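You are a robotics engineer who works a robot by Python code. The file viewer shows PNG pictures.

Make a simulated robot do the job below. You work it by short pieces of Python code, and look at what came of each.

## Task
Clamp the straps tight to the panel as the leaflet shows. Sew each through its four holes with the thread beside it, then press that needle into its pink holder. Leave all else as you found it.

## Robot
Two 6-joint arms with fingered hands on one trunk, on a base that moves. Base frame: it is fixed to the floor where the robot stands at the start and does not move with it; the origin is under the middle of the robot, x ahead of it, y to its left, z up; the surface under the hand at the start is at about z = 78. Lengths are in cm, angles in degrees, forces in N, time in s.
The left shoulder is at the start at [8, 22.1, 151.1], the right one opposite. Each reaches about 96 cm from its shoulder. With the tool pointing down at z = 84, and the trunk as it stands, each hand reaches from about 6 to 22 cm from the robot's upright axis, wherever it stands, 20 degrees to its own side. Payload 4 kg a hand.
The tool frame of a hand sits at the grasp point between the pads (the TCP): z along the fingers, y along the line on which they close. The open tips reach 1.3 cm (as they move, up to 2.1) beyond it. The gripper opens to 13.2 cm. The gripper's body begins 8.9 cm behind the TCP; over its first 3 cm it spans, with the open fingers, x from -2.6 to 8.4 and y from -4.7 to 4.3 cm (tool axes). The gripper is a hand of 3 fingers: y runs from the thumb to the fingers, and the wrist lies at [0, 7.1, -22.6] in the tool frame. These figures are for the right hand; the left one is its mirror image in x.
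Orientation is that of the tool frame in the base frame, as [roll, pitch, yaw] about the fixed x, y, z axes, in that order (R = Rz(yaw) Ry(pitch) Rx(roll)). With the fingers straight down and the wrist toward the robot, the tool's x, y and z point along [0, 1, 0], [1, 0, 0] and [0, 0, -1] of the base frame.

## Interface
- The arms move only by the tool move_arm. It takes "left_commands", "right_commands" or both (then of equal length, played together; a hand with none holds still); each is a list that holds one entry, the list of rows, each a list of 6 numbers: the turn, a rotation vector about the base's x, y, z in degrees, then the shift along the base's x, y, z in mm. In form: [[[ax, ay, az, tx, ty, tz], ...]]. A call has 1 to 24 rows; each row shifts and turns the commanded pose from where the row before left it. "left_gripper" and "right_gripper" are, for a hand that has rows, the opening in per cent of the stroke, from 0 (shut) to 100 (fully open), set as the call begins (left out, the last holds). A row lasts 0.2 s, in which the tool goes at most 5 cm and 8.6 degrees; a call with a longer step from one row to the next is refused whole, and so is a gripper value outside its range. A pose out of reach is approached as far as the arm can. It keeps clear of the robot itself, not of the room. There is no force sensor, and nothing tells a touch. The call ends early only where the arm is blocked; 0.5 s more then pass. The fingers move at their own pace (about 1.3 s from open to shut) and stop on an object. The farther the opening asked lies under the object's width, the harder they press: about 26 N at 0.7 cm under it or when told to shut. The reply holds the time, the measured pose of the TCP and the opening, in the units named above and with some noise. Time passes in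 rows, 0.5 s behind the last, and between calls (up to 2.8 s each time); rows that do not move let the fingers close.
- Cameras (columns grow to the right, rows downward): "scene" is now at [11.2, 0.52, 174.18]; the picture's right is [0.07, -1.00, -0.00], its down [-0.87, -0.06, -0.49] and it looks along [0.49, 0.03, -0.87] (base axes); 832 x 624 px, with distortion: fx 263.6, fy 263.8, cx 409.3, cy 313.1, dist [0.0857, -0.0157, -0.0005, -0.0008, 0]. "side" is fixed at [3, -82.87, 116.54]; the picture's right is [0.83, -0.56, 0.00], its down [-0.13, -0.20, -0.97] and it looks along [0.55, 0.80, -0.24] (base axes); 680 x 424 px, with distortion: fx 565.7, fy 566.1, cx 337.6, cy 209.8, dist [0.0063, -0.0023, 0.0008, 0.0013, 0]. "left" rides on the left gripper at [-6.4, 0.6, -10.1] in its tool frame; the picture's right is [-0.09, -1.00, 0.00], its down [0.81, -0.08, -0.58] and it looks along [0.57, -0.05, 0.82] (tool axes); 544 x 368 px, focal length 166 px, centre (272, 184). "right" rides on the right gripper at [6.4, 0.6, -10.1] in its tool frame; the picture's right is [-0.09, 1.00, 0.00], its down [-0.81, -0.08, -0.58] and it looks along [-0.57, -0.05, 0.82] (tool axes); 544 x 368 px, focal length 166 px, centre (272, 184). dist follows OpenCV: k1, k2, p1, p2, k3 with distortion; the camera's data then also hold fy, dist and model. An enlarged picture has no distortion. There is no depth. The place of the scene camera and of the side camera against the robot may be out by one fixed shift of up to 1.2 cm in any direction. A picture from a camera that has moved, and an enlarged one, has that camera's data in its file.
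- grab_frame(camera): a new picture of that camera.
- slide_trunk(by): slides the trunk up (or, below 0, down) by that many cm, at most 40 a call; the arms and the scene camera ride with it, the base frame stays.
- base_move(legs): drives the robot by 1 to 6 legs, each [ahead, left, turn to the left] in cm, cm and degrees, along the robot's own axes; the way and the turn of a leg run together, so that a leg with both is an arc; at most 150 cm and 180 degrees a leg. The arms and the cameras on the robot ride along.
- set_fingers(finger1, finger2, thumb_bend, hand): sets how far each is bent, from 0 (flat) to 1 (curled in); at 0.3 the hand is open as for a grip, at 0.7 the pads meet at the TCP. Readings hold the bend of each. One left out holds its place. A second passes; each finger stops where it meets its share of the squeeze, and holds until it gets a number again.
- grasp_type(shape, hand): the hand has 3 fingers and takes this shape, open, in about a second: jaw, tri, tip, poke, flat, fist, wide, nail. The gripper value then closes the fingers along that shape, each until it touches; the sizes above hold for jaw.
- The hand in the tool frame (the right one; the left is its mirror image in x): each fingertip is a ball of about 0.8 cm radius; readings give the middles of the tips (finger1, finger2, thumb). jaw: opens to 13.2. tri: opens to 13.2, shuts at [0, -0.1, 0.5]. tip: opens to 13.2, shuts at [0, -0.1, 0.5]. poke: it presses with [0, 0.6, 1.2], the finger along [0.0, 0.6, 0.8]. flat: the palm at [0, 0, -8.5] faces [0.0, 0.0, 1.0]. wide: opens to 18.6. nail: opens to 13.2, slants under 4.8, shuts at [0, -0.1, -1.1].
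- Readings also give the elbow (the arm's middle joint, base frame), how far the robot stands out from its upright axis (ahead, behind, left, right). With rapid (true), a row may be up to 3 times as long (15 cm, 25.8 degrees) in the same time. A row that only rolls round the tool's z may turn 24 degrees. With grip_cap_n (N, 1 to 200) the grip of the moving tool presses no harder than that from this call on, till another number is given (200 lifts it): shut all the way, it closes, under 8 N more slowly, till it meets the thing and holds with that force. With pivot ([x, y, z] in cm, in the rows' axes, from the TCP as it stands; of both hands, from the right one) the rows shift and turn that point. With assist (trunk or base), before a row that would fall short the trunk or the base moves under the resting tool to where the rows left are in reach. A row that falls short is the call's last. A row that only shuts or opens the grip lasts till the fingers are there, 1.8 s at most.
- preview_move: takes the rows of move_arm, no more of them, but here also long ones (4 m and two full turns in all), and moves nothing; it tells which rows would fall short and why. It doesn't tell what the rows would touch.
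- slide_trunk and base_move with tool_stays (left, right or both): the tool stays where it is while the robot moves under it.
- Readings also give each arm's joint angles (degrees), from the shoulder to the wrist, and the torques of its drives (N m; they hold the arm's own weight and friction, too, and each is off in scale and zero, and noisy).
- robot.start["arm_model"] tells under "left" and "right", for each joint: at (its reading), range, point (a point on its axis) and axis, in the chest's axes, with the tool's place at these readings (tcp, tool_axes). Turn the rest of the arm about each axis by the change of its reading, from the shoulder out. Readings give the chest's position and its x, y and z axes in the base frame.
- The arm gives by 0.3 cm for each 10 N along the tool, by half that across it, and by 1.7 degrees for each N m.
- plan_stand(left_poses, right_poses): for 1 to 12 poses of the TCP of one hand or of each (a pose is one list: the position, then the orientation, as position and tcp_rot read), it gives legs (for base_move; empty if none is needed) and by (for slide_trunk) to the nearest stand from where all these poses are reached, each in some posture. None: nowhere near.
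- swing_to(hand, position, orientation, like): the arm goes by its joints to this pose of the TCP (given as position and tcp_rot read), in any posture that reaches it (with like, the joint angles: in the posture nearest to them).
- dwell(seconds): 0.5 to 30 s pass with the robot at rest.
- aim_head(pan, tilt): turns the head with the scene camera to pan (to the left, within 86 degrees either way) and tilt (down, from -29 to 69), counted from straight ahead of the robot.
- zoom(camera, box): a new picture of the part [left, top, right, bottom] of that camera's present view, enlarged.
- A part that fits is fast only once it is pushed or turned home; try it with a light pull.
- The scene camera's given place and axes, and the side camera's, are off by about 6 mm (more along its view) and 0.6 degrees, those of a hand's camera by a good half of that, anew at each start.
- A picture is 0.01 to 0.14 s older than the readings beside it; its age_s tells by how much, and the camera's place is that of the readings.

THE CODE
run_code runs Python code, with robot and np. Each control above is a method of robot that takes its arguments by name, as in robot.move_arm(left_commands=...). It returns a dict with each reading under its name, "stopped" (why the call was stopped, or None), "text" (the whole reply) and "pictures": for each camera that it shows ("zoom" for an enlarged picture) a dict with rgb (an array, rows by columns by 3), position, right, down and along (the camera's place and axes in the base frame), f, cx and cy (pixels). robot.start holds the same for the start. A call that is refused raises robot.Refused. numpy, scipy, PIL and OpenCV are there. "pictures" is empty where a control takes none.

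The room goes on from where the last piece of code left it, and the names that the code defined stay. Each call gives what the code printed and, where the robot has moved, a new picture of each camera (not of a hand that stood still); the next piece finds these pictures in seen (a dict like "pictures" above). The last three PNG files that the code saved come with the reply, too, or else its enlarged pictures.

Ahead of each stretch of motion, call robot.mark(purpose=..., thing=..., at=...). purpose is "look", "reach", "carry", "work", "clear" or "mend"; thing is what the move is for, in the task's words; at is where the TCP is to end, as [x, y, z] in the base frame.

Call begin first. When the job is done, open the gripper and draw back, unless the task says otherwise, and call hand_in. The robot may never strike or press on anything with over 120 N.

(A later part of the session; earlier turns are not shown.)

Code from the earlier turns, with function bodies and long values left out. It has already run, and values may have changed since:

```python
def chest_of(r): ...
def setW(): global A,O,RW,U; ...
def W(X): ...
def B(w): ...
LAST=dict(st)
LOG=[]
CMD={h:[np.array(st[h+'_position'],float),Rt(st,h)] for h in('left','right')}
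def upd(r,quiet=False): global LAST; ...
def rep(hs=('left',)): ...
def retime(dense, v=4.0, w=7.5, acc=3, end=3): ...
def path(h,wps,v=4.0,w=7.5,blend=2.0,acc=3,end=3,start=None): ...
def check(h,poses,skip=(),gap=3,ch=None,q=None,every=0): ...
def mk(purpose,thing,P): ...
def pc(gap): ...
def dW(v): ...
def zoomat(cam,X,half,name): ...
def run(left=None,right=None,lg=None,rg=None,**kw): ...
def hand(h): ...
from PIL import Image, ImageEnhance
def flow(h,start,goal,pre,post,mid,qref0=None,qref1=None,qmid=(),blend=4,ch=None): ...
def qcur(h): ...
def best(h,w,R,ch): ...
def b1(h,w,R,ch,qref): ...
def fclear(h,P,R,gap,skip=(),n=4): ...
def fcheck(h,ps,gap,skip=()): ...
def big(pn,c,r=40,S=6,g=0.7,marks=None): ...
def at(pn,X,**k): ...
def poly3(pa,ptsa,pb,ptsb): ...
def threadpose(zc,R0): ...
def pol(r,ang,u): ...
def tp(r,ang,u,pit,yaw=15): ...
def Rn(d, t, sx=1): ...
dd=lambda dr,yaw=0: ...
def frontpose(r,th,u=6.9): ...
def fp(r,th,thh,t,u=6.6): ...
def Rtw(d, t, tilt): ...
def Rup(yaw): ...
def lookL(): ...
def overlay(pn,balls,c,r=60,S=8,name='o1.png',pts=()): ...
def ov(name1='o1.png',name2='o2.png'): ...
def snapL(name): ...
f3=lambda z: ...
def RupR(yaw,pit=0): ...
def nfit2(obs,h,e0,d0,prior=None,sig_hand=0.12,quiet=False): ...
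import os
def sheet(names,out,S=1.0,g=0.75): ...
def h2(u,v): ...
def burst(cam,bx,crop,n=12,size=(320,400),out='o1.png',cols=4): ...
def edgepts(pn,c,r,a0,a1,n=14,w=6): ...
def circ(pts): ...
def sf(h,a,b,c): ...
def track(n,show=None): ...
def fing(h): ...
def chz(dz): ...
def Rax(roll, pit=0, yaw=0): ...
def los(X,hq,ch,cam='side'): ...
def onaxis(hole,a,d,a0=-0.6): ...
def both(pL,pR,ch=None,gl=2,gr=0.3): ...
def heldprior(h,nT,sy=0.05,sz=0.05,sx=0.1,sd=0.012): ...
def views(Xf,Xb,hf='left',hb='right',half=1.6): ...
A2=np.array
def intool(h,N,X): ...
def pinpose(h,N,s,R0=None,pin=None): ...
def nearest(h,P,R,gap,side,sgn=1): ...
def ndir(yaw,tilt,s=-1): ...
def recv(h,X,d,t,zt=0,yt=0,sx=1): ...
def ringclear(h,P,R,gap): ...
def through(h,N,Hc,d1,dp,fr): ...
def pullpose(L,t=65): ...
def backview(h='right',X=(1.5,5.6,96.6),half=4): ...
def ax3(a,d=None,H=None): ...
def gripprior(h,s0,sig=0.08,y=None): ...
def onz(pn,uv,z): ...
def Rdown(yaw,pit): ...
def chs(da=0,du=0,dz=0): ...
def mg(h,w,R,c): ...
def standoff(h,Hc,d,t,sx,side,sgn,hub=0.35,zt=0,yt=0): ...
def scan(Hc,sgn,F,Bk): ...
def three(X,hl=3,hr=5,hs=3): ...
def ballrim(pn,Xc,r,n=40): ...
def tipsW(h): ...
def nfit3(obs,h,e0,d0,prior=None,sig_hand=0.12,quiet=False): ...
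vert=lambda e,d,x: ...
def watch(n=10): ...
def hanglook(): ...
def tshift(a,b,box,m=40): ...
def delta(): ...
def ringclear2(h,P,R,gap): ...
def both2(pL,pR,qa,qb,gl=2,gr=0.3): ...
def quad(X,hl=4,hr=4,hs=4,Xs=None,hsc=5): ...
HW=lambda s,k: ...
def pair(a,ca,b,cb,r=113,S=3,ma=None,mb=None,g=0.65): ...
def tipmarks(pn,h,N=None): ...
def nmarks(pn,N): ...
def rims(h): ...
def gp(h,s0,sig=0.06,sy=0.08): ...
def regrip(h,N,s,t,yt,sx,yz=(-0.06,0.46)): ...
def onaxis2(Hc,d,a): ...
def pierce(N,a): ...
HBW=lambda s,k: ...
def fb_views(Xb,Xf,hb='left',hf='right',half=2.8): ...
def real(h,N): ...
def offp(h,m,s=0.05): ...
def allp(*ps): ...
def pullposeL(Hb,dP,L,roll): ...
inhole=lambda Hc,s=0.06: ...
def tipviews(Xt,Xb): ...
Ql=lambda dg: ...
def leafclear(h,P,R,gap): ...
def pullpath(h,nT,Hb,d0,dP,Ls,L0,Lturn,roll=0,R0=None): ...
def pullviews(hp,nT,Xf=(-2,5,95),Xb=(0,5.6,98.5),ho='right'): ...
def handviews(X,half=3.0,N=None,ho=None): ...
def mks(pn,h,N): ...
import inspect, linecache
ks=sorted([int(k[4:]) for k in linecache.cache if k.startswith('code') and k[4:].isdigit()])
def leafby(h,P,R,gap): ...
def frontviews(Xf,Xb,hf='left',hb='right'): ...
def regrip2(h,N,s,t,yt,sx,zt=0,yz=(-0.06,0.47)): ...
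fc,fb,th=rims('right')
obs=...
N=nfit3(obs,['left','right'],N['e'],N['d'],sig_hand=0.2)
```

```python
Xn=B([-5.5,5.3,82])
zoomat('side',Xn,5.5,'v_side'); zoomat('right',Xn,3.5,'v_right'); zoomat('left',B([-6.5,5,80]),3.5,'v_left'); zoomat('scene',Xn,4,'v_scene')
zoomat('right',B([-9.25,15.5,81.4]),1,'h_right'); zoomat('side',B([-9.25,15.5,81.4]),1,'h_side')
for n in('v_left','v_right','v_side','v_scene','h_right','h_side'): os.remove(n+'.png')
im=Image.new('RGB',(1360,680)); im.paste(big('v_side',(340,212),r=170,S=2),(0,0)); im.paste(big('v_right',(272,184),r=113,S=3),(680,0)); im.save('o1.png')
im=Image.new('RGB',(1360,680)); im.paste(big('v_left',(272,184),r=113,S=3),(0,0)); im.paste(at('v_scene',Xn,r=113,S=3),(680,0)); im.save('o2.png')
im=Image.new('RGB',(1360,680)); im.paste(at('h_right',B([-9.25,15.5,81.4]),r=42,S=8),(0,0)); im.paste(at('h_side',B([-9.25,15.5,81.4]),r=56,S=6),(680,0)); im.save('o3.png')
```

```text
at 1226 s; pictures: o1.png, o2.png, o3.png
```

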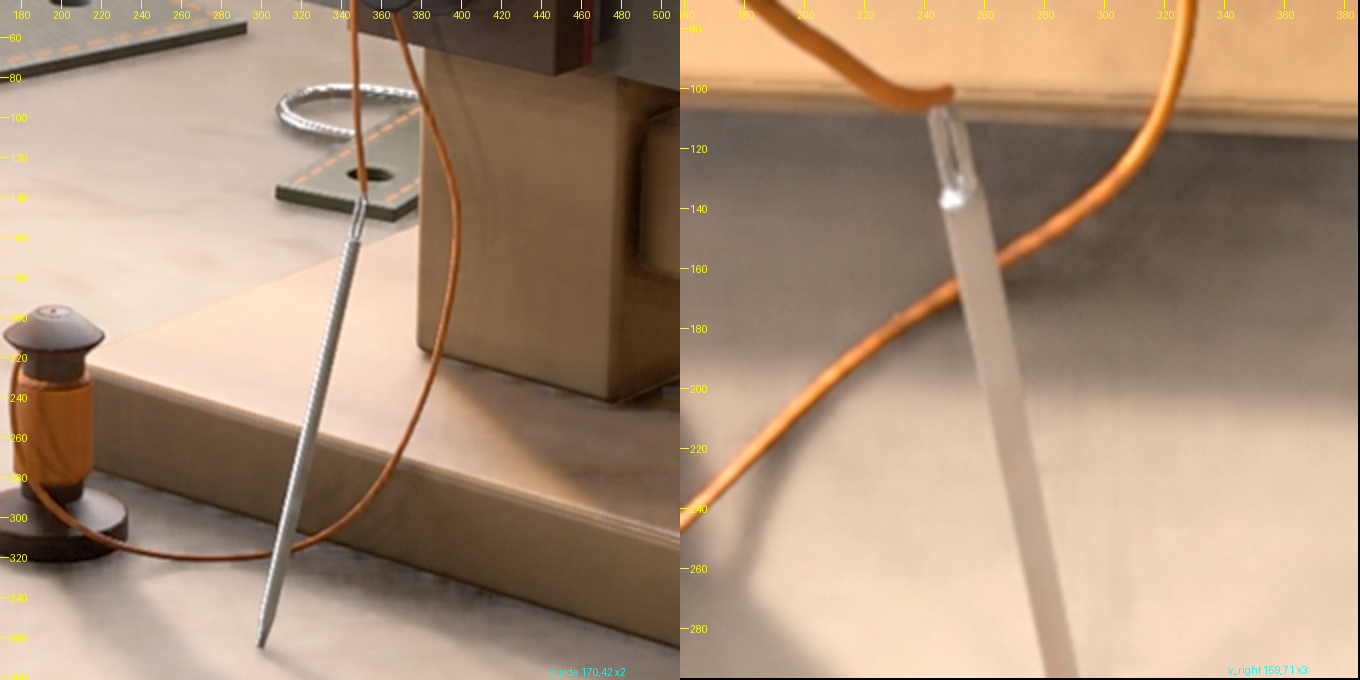

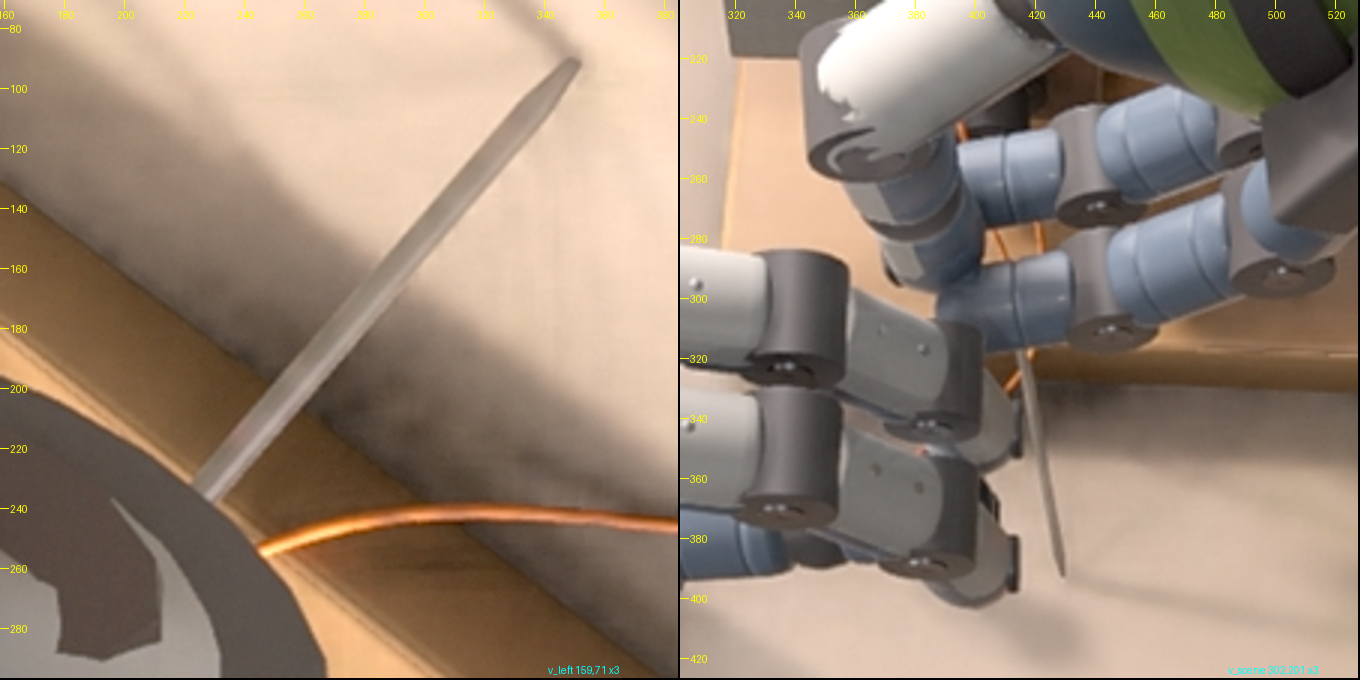

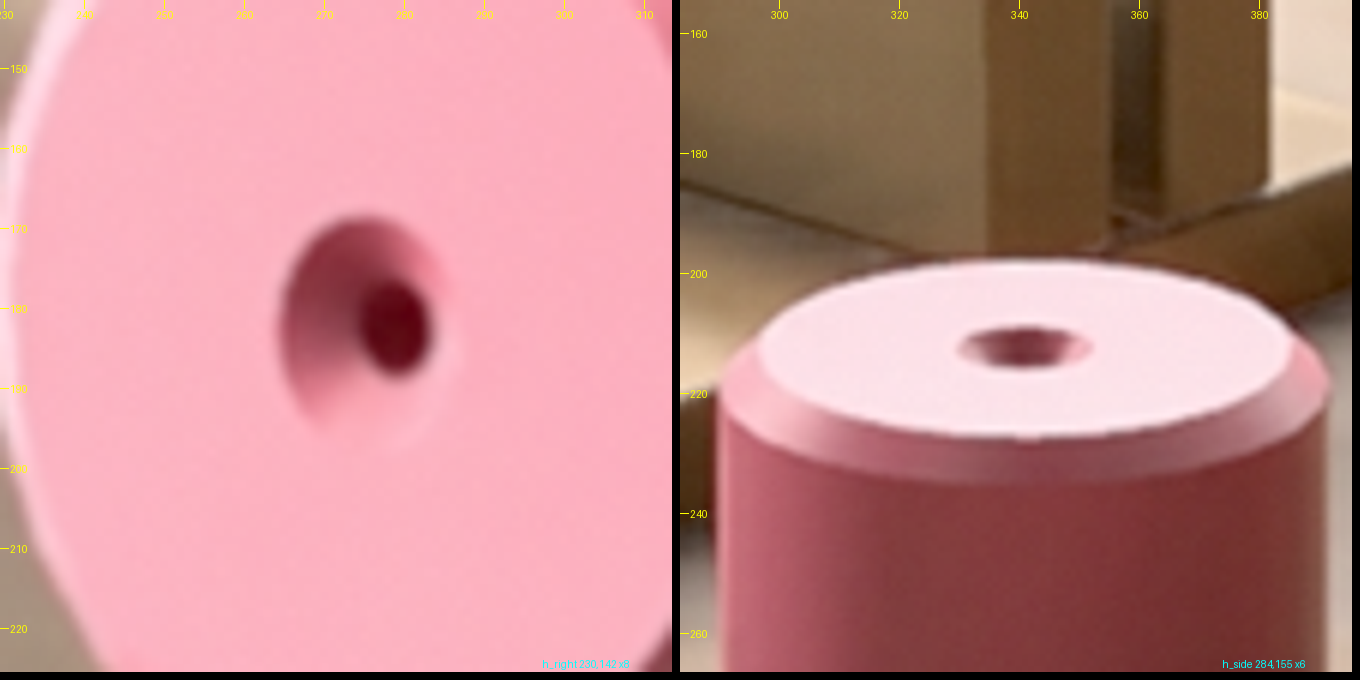

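```python
obs=[('v_side','eye',(351,138.5),1),('v_side','sh',(346,161),1),('v_side','tip',(299.3,364.5),0.8),('v_right','eye',(245.5,105),2),('v_right','sh',(252,137),2),('v_right','on',(283,285),1.2),('v_left','tip',(351,90),1.5),('v_left','on',(229,232),1.2),('v_scene','tip',(429,392.5),1),('v_scene','on',(416,322),0.7)]
N=nfit3(obs,['left','right'],B([-4.5,5.5,84.7]),dW([-0.4,-0.1,-0.9]))
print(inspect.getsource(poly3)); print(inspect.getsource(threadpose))
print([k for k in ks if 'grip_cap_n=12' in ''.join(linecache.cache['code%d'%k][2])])
```

```text
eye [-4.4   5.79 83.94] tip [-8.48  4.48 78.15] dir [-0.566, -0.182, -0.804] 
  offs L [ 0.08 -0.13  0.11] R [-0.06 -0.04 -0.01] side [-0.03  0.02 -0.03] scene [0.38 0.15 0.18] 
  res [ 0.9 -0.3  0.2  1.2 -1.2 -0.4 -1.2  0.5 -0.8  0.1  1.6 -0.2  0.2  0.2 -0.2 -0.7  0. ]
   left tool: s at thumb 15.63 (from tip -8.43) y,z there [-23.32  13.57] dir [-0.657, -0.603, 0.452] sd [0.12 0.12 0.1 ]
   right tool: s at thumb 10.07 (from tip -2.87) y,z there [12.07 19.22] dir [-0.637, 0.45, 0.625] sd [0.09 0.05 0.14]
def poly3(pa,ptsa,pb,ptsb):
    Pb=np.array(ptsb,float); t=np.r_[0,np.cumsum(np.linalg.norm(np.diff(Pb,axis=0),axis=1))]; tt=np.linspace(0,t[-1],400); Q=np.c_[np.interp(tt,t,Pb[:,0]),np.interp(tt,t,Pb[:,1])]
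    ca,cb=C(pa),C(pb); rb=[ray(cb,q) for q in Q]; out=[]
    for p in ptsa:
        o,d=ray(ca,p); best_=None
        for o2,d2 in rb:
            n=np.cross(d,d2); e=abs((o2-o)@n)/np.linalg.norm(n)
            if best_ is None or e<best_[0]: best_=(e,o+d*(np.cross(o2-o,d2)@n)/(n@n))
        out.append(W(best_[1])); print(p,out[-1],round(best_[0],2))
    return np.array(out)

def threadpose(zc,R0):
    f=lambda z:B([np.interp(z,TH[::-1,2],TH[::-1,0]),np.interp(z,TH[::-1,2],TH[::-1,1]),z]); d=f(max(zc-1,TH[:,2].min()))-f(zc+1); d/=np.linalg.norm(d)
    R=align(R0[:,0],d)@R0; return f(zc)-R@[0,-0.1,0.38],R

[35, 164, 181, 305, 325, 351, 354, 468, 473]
at 1226 s; pictures: none, as the robot has not moved
```

```python
ks=sorted([int(k[4:]) for k in linecache.cache if k.startswith('code') and k[4:].isdigit()])
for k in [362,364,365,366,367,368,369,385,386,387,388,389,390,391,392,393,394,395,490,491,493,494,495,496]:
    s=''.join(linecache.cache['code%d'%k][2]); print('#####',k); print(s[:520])
prev=None
for L in LOG:
    if L['t']>740 and 'right_fingertips' in L:
        f=np.array(L['right_fingertips']); D=round((f[0,1]+f[1,1])/2-f[2,1],2)
        if D!=prev and D<2.3: print(L['t'],D,L['right_finger_gap'],end=' | ')
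        prev=D
```

```text
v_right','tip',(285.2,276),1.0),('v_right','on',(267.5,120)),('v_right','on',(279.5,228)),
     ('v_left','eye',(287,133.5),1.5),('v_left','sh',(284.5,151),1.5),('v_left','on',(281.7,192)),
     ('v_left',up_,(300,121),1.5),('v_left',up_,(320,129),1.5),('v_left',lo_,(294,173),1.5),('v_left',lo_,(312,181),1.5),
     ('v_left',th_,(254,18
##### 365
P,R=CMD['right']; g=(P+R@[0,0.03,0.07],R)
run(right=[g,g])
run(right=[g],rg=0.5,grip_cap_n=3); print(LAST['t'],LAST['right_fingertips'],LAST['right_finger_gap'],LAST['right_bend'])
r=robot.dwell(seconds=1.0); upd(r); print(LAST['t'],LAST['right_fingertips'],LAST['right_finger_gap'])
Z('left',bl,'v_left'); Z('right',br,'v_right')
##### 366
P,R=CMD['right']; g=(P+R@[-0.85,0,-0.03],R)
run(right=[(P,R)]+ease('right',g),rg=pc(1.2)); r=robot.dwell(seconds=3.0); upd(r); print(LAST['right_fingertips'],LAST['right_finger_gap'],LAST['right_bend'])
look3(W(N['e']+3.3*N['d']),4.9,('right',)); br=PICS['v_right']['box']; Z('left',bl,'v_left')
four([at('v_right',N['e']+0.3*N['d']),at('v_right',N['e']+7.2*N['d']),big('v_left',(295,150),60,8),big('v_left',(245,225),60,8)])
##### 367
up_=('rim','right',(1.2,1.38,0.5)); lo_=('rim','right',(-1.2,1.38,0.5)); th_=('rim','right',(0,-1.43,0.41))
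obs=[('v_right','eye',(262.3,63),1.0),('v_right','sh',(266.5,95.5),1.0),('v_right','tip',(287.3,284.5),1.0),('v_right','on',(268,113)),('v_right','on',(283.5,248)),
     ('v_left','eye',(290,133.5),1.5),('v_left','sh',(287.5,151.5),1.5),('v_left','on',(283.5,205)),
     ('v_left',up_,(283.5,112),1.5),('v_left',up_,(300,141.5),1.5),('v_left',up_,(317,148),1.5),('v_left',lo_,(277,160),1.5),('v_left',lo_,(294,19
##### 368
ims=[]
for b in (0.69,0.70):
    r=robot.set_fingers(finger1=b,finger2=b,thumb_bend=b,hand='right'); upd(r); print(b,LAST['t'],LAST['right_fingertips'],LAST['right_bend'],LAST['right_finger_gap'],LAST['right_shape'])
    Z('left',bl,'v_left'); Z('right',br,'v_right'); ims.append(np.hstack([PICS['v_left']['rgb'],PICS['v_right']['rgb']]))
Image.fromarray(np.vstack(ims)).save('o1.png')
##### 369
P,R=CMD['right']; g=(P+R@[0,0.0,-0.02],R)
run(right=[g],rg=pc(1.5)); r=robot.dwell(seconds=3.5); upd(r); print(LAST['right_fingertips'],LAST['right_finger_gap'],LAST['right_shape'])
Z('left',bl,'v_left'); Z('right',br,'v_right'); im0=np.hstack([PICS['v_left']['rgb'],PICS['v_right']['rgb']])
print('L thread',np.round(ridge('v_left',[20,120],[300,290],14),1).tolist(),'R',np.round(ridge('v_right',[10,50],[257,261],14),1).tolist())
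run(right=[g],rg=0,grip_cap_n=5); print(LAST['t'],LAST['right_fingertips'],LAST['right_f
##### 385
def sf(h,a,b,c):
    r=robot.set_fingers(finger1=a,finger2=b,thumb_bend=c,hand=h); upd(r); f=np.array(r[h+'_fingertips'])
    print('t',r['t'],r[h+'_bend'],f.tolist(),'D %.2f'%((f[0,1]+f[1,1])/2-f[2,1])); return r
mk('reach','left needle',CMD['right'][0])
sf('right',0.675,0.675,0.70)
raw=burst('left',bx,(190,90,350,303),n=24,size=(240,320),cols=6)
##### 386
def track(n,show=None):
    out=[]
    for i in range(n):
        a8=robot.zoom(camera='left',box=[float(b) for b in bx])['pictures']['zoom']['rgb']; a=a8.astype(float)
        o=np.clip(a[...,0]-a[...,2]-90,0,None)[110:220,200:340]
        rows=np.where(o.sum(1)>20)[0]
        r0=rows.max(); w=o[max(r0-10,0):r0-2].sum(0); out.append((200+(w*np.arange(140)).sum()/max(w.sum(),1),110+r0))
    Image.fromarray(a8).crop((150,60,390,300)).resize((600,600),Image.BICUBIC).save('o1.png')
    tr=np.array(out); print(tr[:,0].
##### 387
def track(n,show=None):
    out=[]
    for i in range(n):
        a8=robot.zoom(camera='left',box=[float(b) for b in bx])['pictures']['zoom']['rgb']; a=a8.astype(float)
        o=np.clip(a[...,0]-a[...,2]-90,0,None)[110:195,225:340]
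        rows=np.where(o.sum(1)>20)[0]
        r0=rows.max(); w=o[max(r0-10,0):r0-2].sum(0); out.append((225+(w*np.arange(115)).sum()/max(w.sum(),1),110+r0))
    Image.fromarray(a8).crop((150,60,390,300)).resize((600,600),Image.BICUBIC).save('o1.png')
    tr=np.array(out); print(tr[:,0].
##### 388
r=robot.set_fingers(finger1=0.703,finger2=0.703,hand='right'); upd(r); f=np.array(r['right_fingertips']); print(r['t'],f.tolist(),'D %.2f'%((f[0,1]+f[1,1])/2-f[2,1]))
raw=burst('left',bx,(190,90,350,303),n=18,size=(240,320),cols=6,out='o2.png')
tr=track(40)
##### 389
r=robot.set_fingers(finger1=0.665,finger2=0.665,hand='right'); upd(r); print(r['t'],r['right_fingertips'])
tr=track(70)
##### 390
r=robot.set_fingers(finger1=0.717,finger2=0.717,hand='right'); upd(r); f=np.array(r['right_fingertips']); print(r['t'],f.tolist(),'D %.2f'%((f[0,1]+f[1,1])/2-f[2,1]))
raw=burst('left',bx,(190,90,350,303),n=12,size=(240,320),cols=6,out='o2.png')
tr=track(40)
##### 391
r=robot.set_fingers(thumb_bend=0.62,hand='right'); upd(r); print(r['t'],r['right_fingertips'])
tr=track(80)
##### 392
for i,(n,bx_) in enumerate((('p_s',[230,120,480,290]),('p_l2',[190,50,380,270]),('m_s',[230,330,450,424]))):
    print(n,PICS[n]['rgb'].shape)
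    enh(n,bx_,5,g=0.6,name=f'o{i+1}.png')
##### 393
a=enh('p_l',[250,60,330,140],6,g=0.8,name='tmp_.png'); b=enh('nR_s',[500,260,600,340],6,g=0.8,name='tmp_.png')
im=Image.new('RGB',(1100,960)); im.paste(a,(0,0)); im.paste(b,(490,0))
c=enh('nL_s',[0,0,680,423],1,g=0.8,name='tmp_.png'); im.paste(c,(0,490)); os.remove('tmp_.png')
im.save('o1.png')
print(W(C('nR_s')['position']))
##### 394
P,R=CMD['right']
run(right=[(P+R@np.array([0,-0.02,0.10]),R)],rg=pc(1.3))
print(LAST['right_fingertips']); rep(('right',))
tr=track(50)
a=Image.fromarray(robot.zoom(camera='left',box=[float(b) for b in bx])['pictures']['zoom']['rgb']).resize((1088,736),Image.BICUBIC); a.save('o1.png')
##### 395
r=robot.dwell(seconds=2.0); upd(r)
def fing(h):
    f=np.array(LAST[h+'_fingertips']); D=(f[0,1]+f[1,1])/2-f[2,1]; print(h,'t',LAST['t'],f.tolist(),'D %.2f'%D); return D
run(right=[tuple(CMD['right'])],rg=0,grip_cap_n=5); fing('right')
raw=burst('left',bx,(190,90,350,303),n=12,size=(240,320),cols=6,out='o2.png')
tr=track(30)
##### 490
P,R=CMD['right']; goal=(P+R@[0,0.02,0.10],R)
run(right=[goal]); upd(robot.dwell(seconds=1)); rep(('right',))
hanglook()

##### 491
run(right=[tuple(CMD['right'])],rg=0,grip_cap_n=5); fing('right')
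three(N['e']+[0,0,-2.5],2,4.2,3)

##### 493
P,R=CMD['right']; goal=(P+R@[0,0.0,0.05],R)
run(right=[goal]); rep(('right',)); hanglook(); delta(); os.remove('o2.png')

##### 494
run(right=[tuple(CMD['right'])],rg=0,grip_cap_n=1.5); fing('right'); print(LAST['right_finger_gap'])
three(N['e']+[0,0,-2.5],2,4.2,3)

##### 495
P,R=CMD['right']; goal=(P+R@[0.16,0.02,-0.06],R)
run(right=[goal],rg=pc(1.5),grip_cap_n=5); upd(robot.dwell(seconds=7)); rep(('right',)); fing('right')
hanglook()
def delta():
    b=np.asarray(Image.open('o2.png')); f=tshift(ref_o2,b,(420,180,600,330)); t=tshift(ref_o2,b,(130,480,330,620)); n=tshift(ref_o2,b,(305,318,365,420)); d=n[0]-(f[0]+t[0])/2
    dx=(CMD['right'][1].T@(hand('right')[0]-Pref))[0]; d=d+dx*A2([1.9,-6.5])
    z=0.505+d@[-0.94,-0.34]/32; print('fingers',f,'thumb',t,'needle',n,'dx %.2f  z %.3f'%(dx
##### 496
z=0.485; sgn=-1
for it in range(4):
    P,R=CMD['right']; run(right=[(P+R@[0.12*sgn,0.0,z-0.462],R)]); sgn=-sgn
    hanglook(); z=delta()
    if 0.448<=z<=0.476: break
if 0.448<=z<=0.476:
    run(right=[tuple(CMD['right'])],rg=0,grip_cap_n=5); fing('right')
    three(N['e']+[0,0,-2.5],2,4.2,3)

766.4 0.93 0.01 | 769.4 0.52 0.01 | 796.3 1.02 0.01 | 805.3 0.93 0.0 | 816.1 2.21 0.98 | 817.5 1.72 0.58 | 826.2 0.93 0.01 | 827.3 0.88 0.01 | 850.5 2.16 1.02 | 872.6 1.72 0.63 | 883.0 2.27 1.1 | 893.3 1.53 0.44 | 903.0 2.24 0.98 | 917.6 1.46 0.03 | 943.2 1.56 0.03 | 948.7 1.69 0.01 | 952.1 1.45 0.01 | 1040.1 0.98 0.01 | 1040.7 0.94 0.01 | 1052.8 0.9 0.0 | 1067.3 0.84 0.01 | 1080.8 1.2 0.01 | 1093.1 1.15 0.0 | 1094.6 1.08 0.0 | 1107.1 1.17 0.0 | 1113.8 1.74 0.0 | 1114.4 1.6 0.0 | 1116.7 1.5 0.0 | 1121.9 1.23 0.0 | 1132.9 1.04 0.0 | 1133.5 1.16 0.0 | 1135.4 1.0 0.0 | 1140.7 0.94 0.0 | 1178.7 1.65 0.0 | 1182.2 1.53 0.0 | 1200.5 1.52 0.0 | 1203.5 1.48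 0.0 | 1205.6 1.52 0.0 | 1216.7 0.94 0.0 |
at 1226 s; pictures: none, as the robot has not moved
```

```python
seenS={}
for L in LOG:
    for h in('left','right'):
        if h+'_shape' in L and L[h+'_shape']!='jaw': seenS.setdefault((h,L[h+'_shape']),[]).append((L['t'],L[h+'_finger_gap'],L[h+'_fingertips']))
for k,v in seenS.items():
    print(k,len(v)); 
    for x in sorted(v,key=lambda x:x[1] if x[1] is not None else 99)[:2]: print('   ',x)
Xt=B([-3.7,6.2,86])
zoomat('side',Xt,3,'v_side'); zoomat('right',Xt,2.5,'v_right'); os.remove('v_side.png'); os.remove('v_right.png')
im=Image.new('RGB',(1360,680)); im.paste(big('v_side',(340,212),r=113,S=3),(0,0)); im.paste(big('v_right',(272,184),r=113,S=3),(680,0)); im.save('o1.png')
```

```text
('left', 'nail') 7
    (189.3, 0.01, [[-1.24, 0.47, -1.09], [1.15, 0.57, -1.05], [0.03, -0.3, -1.32]])
    (187.3, 2.08, [[-1.14, 1.93, -1.04], [1.22, 1.88, -1.09], [-0.01, -1.93, -1.17]])
('right', 'nail') 2
    (638.9, 0.02, [[1.19, 0.41, -1.07], [-1.18, 0.62, -1.12], [-0.02, -0.52, -1.16]])
    (633.6, 13.17, [[1.14, 7.2, 0.6], [-1.2, 7.21, 0.58], [-0.03, -7.43, 0.56]])
('right', 'fingers') 7
    (893.3, 0.44, [[1.18, 0.68, 0.53], [-1.28, 0.7, 0.52], [0.01, -0.84, 0.41]])
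    (817.5, 0.58, [[1.19, 0.84, 0.51], [-1.14, 0.85, 0.61], [-0.02, -0.88, 0.4]])
at 1229 s; pictures: o1.png
```

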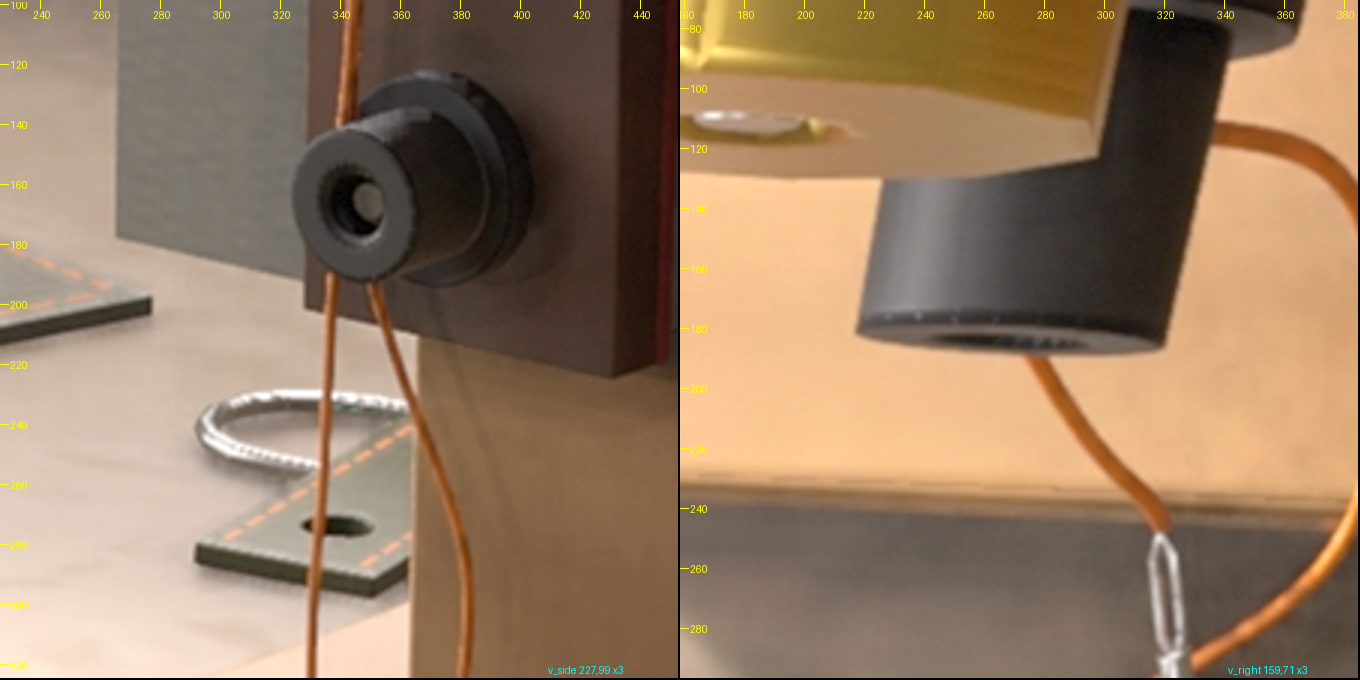

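```python
upd(robot.dwell(seconds=4))
Xn=B([-6.5,5.3,82])
zoomat('side',Xn,6.5,'v_side'); zoomat('right',Xn,5.5,'v_right'); zoomat('left',B([-7.5,5,80]),5.5,'v_left'); zoomat('scene',Xn,5,'v_scene')
for n in('v_left','v_right','v_side','v_scene'): os.remove(n+'.png')
sheet(['v_left','v_right','v_side','v_scene'],'o1.png')
```

```text
at 1238 s; pictures: scene, side, o1.png
```

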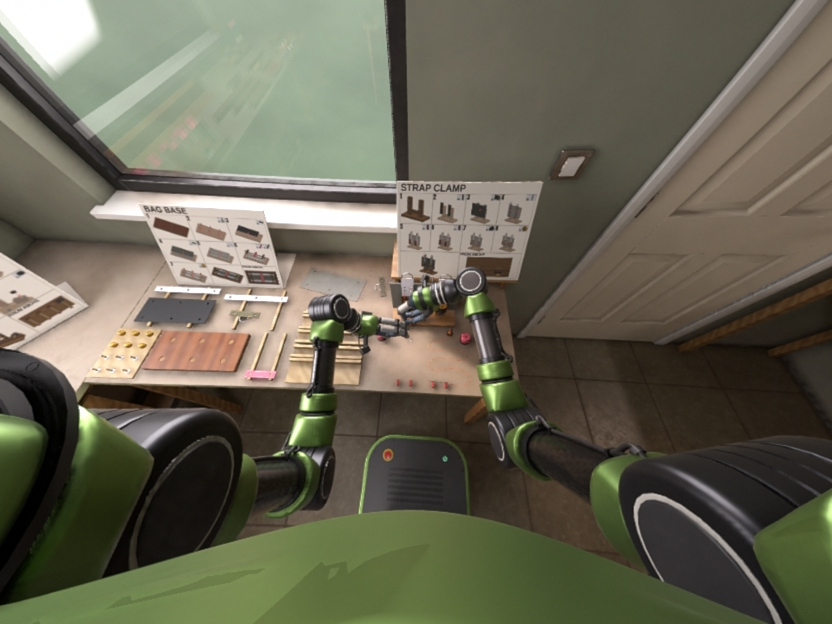

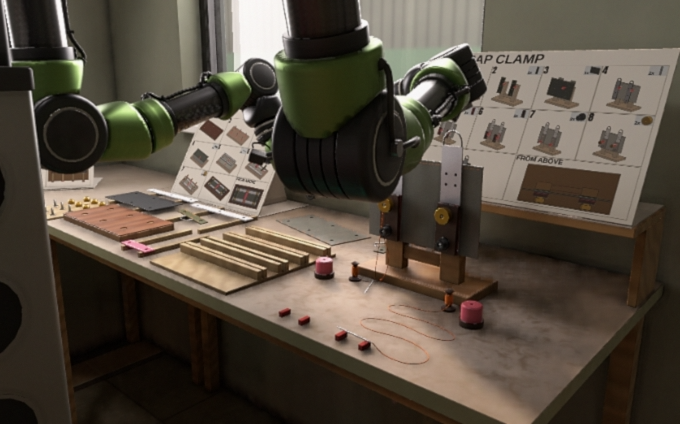

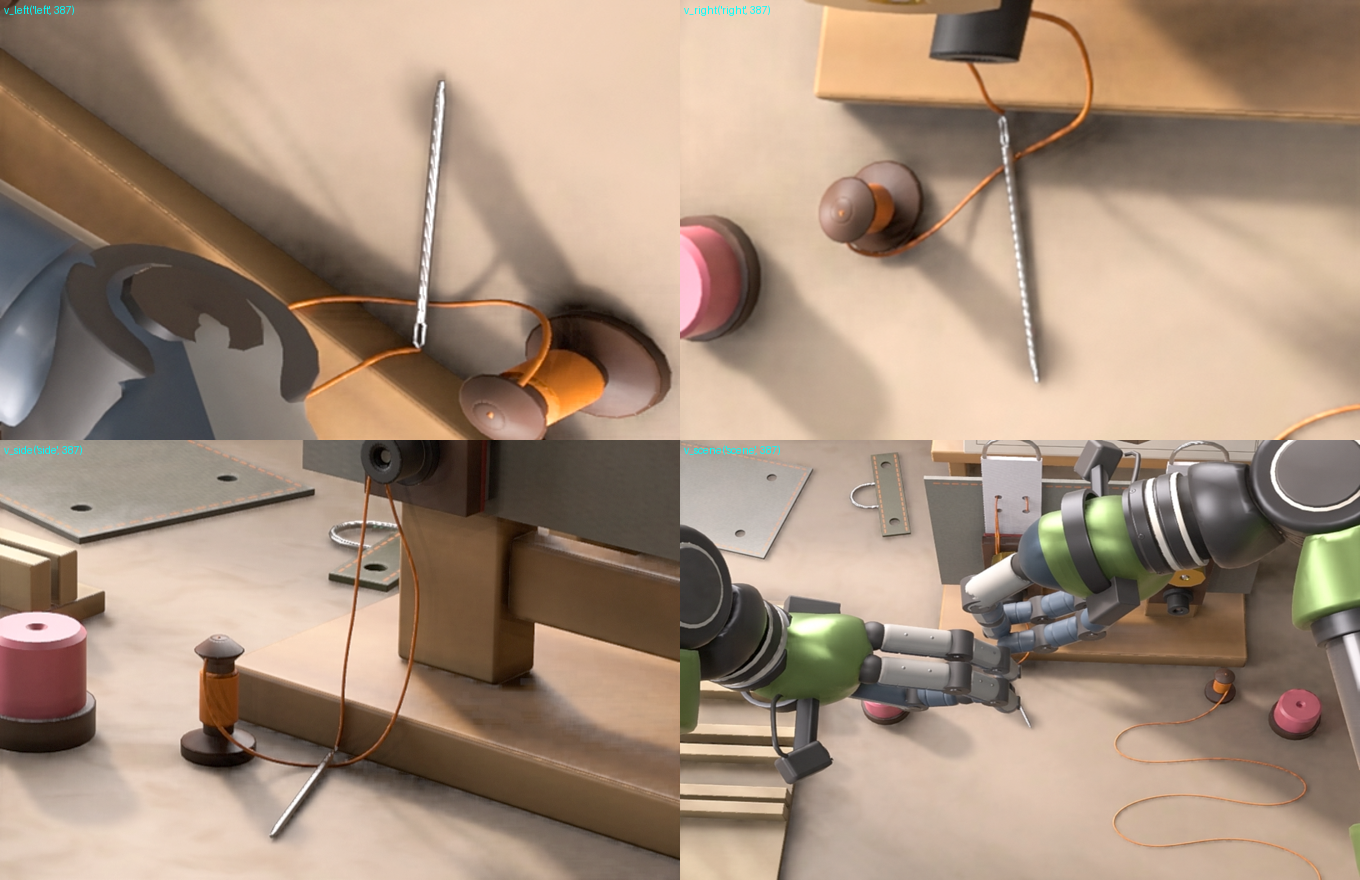

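```python
zoomat('side',Xn,6.5,'v_side'); zoomat('right',B([-4.5,6,82]),3.5,'v_right'); zoomat('left',B([-5,6,81]),3.5,'v_left')
for n in('v_left','v_right','v_side'): os.remove(n+'.png')
im=Image.new('RGB',(1360,680)); im.paste(big('v_side',(340,190),r=170,S=2),(0,0)); im.paste(big('v_right',(300,170),r=170,S=2),(680,0)); im.save('o1.png')
big('v_left',(272,184),r=170,S=2).save('o2.png'); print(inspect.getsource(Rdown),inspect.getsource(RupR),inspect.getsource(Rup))
```

```text
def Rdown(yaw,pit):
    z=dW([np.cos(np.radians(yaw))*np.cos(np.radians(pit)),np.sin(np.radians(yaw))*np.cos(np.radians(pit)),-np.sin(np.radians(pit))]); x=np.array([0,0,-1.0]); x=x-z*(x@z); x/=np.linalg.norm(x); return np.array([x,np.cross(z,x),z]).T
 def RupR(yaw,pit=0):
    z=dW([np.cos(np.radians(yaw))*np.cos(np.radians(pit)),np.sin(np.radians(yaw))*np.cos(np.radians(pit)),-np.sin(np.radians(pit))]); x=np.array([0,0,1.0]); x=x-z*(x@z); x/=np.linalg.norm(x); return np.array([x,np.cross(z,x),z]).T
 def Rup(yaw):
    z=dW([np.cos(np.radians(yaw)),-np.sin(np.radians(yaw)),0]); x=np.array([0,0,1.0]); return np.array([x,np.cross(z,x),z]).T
at 1241 s; pictures: o1.png, o2.png
```

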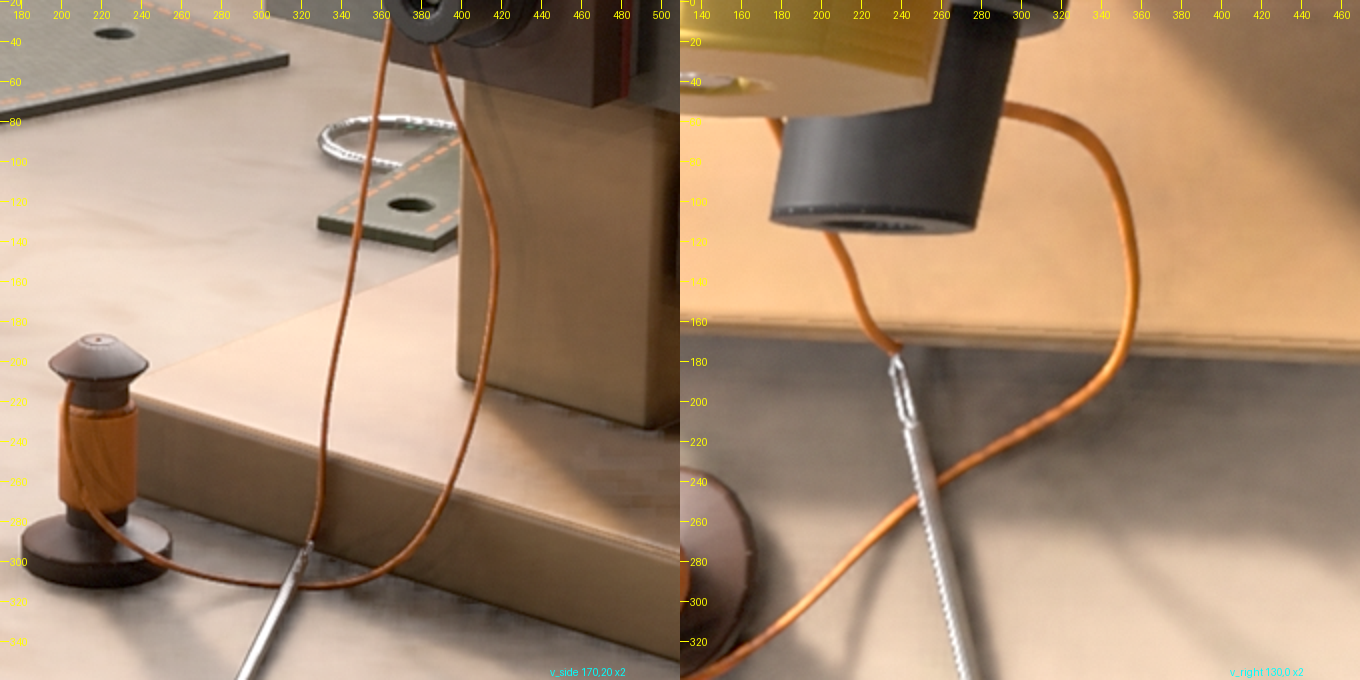

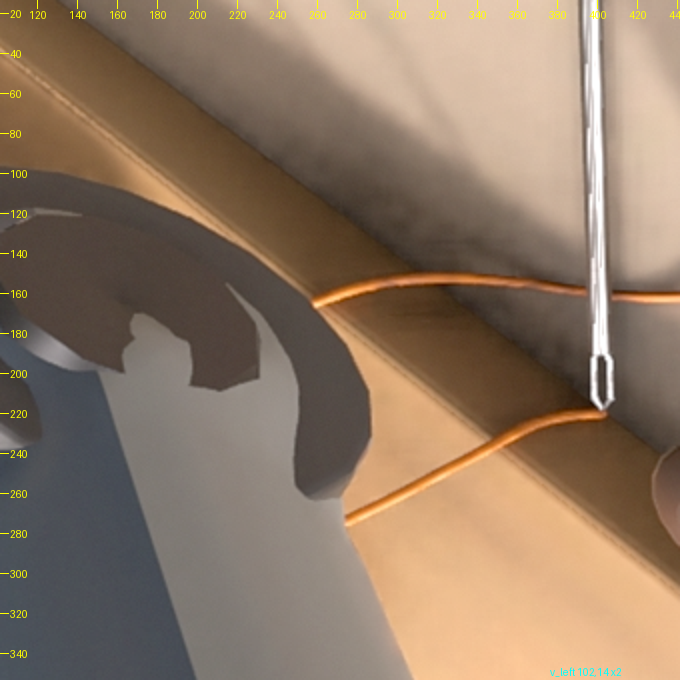

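```python
ps_=[(364,35),(357,80),(351,120),(344,160),(335,210),(330,250),(327,285)]
print('needle thread (side x left)'); T1=poly3('v_left',[(403,220),(380,222),(350,235),(310,256),(276,273)],'v_side',ps_)
print('needle thread (side x right)'); T2=poly3('v_right',[(238,173),(222,157),(214,135),(205,116),(176,62)],'v_side',ps_)
print('spool thread'); T3=poly3('v_side',[(387,45),(400,90),(415,135),(415,190),(403,235),(385,280),(360,305)],'v_right',[(285,52),(295,54),(325,61),(345,85),(354,120),(356,155),(349,180),(325,202),(270,232),(220,265)])
```

```text
needle thread (side x left)
(403, 220) [-4.24  7.8  78.17] 0.27
(380, 222) [-4.16  7.58 78.65] 0.01
(350, 235) [-4.12  7.54 79.66] 0.01
(310, 256) [-3.93  7.52 80.92] 0.0
(276, 273) [-3.74  7.47 81.92] 0.0
needle thread (side x right)
(238, 173) [-4.22  7.51 78.42] 0.04
(222, 157) [-4.02  7.55 80.14] 0.0
(214, 135) [-3.65  7.82 80.14] 0.0
(205, 116) [-3.4   7.88 80.99] 0.0
(176, 62) [-3.05  7.31 85.83] 0.0
spool thread
(387, 45) [-5.19  4.67 87.14] 0.01
(400, 90) [-4.86  4.39 85.7 ] 0.0
(415, 135) [-2.76  5.34 83.54] 0.0
(415, 190) [-3.52  4.72 82.08] 0.0
(403, 235) [-2.38  6.   79.98] 0.0
(385, 280) [-2.09  6.89 78.17] 0.0
(360, 305) [-4.84  5.75 78.39] 0.0
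at 1241 s; pictures: none, as the robot has not moved
```

```python
TH=A2([[-3.05,7.3,85.83],[-3.74,7.45,81.92],[-3.93,7.5,80.92],[-4.12,7.54,79.66]]); ch=chest_of(LAST)
Xp=A2([-3.58,7.42,82.9])
for yw,pt in((15,20),(25,20),(35,20),(25,28),(35,28)):
    R_=RupR(yw,pt); P_=B(Xp)-R_@[0,-0.1,0.38]; print(yw,pt,best('right',W(P_),R_,ch),fclear('right',P_,R_,1.8,n=5))
```

```text
15 20 [(60, [-28, 3, 62, 104, -28, -11]), (3, [-28, 3, 62, -76, 28, 169])] [(0.6, 'redL', 'hub'), (0.8, 'spoolL', 'thumb'), (1.2, 'flL', 'hub'), (1.3, 'standbase', 'fing'), (1.4, 'postL', 'fing')]
25 20 [(58, [-22, 4, 60, 95, -43, -8])] [(0.3, 'redL', 'hub'), (0.7, 'spoolL', 'thumb'), (0.9, 'sL', 'hub'), (1.1, 'flL', 'hub'), (1.2, 'pan', 'hub')]
35 20 [(54, [-17, 8, 56, 88, -57, -8]), (0, [-17, 8, 56, -92, 57, 172])] [(0.1, 'redL', 'hub'), (0.5, 'sL', 'hub'), (0.6, 'spoolL', 'thumb'), (0.7, 'pan', 'hub'), (0.9, 'gL', 'hub')]
25 28 [(65, [-22, 4, 67, 80, -43, 12]), (4, [-22, 4, 67, -100, 43, -168])] [(0.1, 'redL', 'hub'), (0.7, 'sL', 'hub'), (0.8, 'spoolL', 'thumb'), (0.9, 'flL', 'hub'), (0.9, 'pan', 'hub')]
35 28 [(58, [-17, 7, 63, 78, -57, 8])] [(-0.1, 'redL', 'hub'), (0.3, 'sL', 'hub'), (0.5, 'pan', 'hub'), (0.7, 'gL', 'hub'), (0.7, 'spoolL', 'thumb')]
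at 1241 s; pictures: none, as the robot has not moved
```

```python
Xp=A2([-3.58,7.42,83.0]); Rp=RupR(14,19); dcR=CMD['right'][0]-hand('right')[0]; Pp=B(Xp)-Rp@[0,-0.1,0.38]
Ppre=Pp-Rp[:,2]*2.0
dn=flow('right',tuple(CMD['right']),(Ppre+dcR,Rp),dW([0,-1.0,0.8]),-Rp[:,2]*1.5+dW([0,-0.5,0.8]),[B([-12,3.5,93])],qref1=[-28,3,62,104,-28,-11],blend=4)
pR=retime(dn,2.6,7); q=check('right',pR,gap=1.8,every=3); fcheck('right',pR,1.8)
P,R=CMD['left']; PLw=B([-15,25,96]); RLw=RW@Rn(ndir(-8,0,1)*[1,-1,1],62,1)
pL=path('left',[(P-R[:,2]*4,R),(PLw,RLw)],v=3,w=6); check('left',pL,gap=1.6); both2(pL,pR,qcur('left'),qcur('right'),1.6,1.8)
```

```text
0 [-12.    4.9  99. ] [-13.  10.  97.  67. -90. 104.] [(3.4, 'sL', 'cam'), (3.5, 'sR', 'cam')]
   3 [-12.    3.8  96.6] [ -9.   2.  97.  75. -85.  82.] [(4.2, 'sR', 'cam'), (6.5, 'nutL', 'tip')]
   6 [-11.5   3.8  92.9] [-10.  -5.  93.  83. -73.  53.] [(5.5, 'nutL', 'tip'), (6.6, 'nutR', 'finger')]
   9 [-9.9  4.6 89.3] [-16.  -8.  85.  92. -54.  25.] [(4.4, 'capL', 'tip'), (4.6, 'nutL', 'tip')]
   12 [-8.1  5.6 86.2] [-27.  -6.  77.  99. -33.   1.] [(2.4, 'capL', 'tip'), (3.0, 'flL', 'tip')]
   15 [-5.9  6.9 83.9] [-30.  -1.  68. 106. -26. -12.] [(1.2, 'capL', 'tip'), (1.3, 'spoolL', 'tip')]
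right 16 rows; ikerr 0.0 joint margin (np.float64(24.7), 0, array([-13.,  10.,  97.,  67., -90., 104.])) max step 10 end q [-30.  -1.  68. 106. -26. -12.] 
   clear [(1.2, 'capL', 'tip', 15), (1.3, 'spoolL', 'tip', 15), (1.5, 'flL', 'tip', 15), (3.2, 'sR', 'cam', 1)]
  fine right [(1.2, 'capL', 'fing', 15), (1.2, 'spoolL', 'thumb', 15), (1.4, 'flL', 'fing', 15), (1.8, 'redL', 'fing', 15), (2.2, 'standbase', 'fing', 15)]
left 9 rows; ikerr 0.0 joint margin (np.float64(5.4), 8, array([  28.,    4.,   99.,   22., -110., -104.])) max step 4 end q [  28.    4.   99.   22. -110. -104.] 
   clear [(12.0, 'rack', 'finger', 8), (12.2, 'nutL', 'tip', 0), (13.5, 'redL', 'tip', 0), (13.5, 'sL', 'tip', 0)]
arms (np.float64(1.3), 'tip', 'tip') [1.3, 1.6, 3.3, 5.9, 8.7, 11.5, 14.1, 15.7, 16.1, 15.7, 15.4, 15.3, 15.4, 15.5, 15.6, 15.6] 
 hands [1.2, 1.5, 3.5, 6.1, 8.9, 11.6, 14.1, 15.5, 15.9, 15.5, 15.3, 15.2, 15.3, 15.6, 15.7, 15.8]
at 1241 s; pictures: none, as the robot has not moved
```

```python
for yw,t in((-8,70),(-15,70),(-22,70),(-22,60)):
    R_=RW@Rn(-ndir(yw,0),t,1); print(yw,t,b1('left',[-15,25,96],R_,ch,qcur('left')))
RLw=RW@Rn(-ndir(-18,0),68,1)
pL=path('left',[(P-R[:,2]*4,R),(PLw,RLw)],v=3,w=6); check('left',pL,gap=1.6); both2(pL,pR,qcur('left'),qcur('right'),1.6,1.8)
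mk('mend','left thread',Pp); run(left=pL,right=pR,lg=pc(1.6),rg=pc(1.8),grip_cap_n=12); rep(('left','right'))
zoomat('right',B(Xp),3,'v_right'); zoomat('left',B(Xp),3,'v_left'); zoomat('side',B(Xp),3,'v_side'); zoomat('scene',B(Xp),3,'v_scene')
for n in('v_left','v_right','v_side','v_scene'): os.remove(n+'.png')
pair('v_left',(272,184),'v_right',(272,184)); sheet(['v_side','v_scene'],'o1.png')
```

```text
-8 70 (6, [31, 5, 94, 29, -109, -105])
-15 70 (8, [32, 2, 97, 30, -107, -100])
-22 70 (11, [33, -1, 101, 30, -104, -94])
-22 60 (9, [28, -2, 106, 21, -106, -91])
left 9 rows; ikerr 0.0 joint margin (np.float64(9.2), 8, array([  31.,    0.,  100.,   28., -106.,  -97.])) max step 5 end q [  31.    0.  100.   28. -106.  -97.] 
   clear [(11.3, 'rack', 'finger', 8), (12.2, 'nutL', 'tip', 0), (13.5, 'redL', 'tip', 0), (13.5, 'sL', 'tip', 0)]
arms (np.float64(1.3), 'tip', 'tip') [1.3, 1.6, 3.3, 6.0, 8.9, 11.6, 14.1, 15.6, 16.1, 15.7, 15.4, 15.3, 15.4, 15.3, 15.4, 15.5] 
 hands [1.2, 1.5, 3.5, 6.2, 9.1, 11.5, 13.9, 15.3, 15.8, 15.4, 15.2, 15.1, 15.3, 15.4, 15.5, 15.6]
left t 1245.0 W [-14.86  24.83  96.02] meas-cmd [ 0.14 -0.17  0.02] [0.1 0.  0.1] gap 1.61 q [  31.   -0.  101.   28. -106.  -96.]
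right t 1245.0 W [-5.88  6.99 83.86] meas-cmd [0.07 0.12 0.  ] [-0.1 -0.1 -0.3] gap 1.75 q [-31.  -2.  68. 107. -25. -12.]
at 1246 s; pictures: scene, right, left, side, o2.png, o1.png
```

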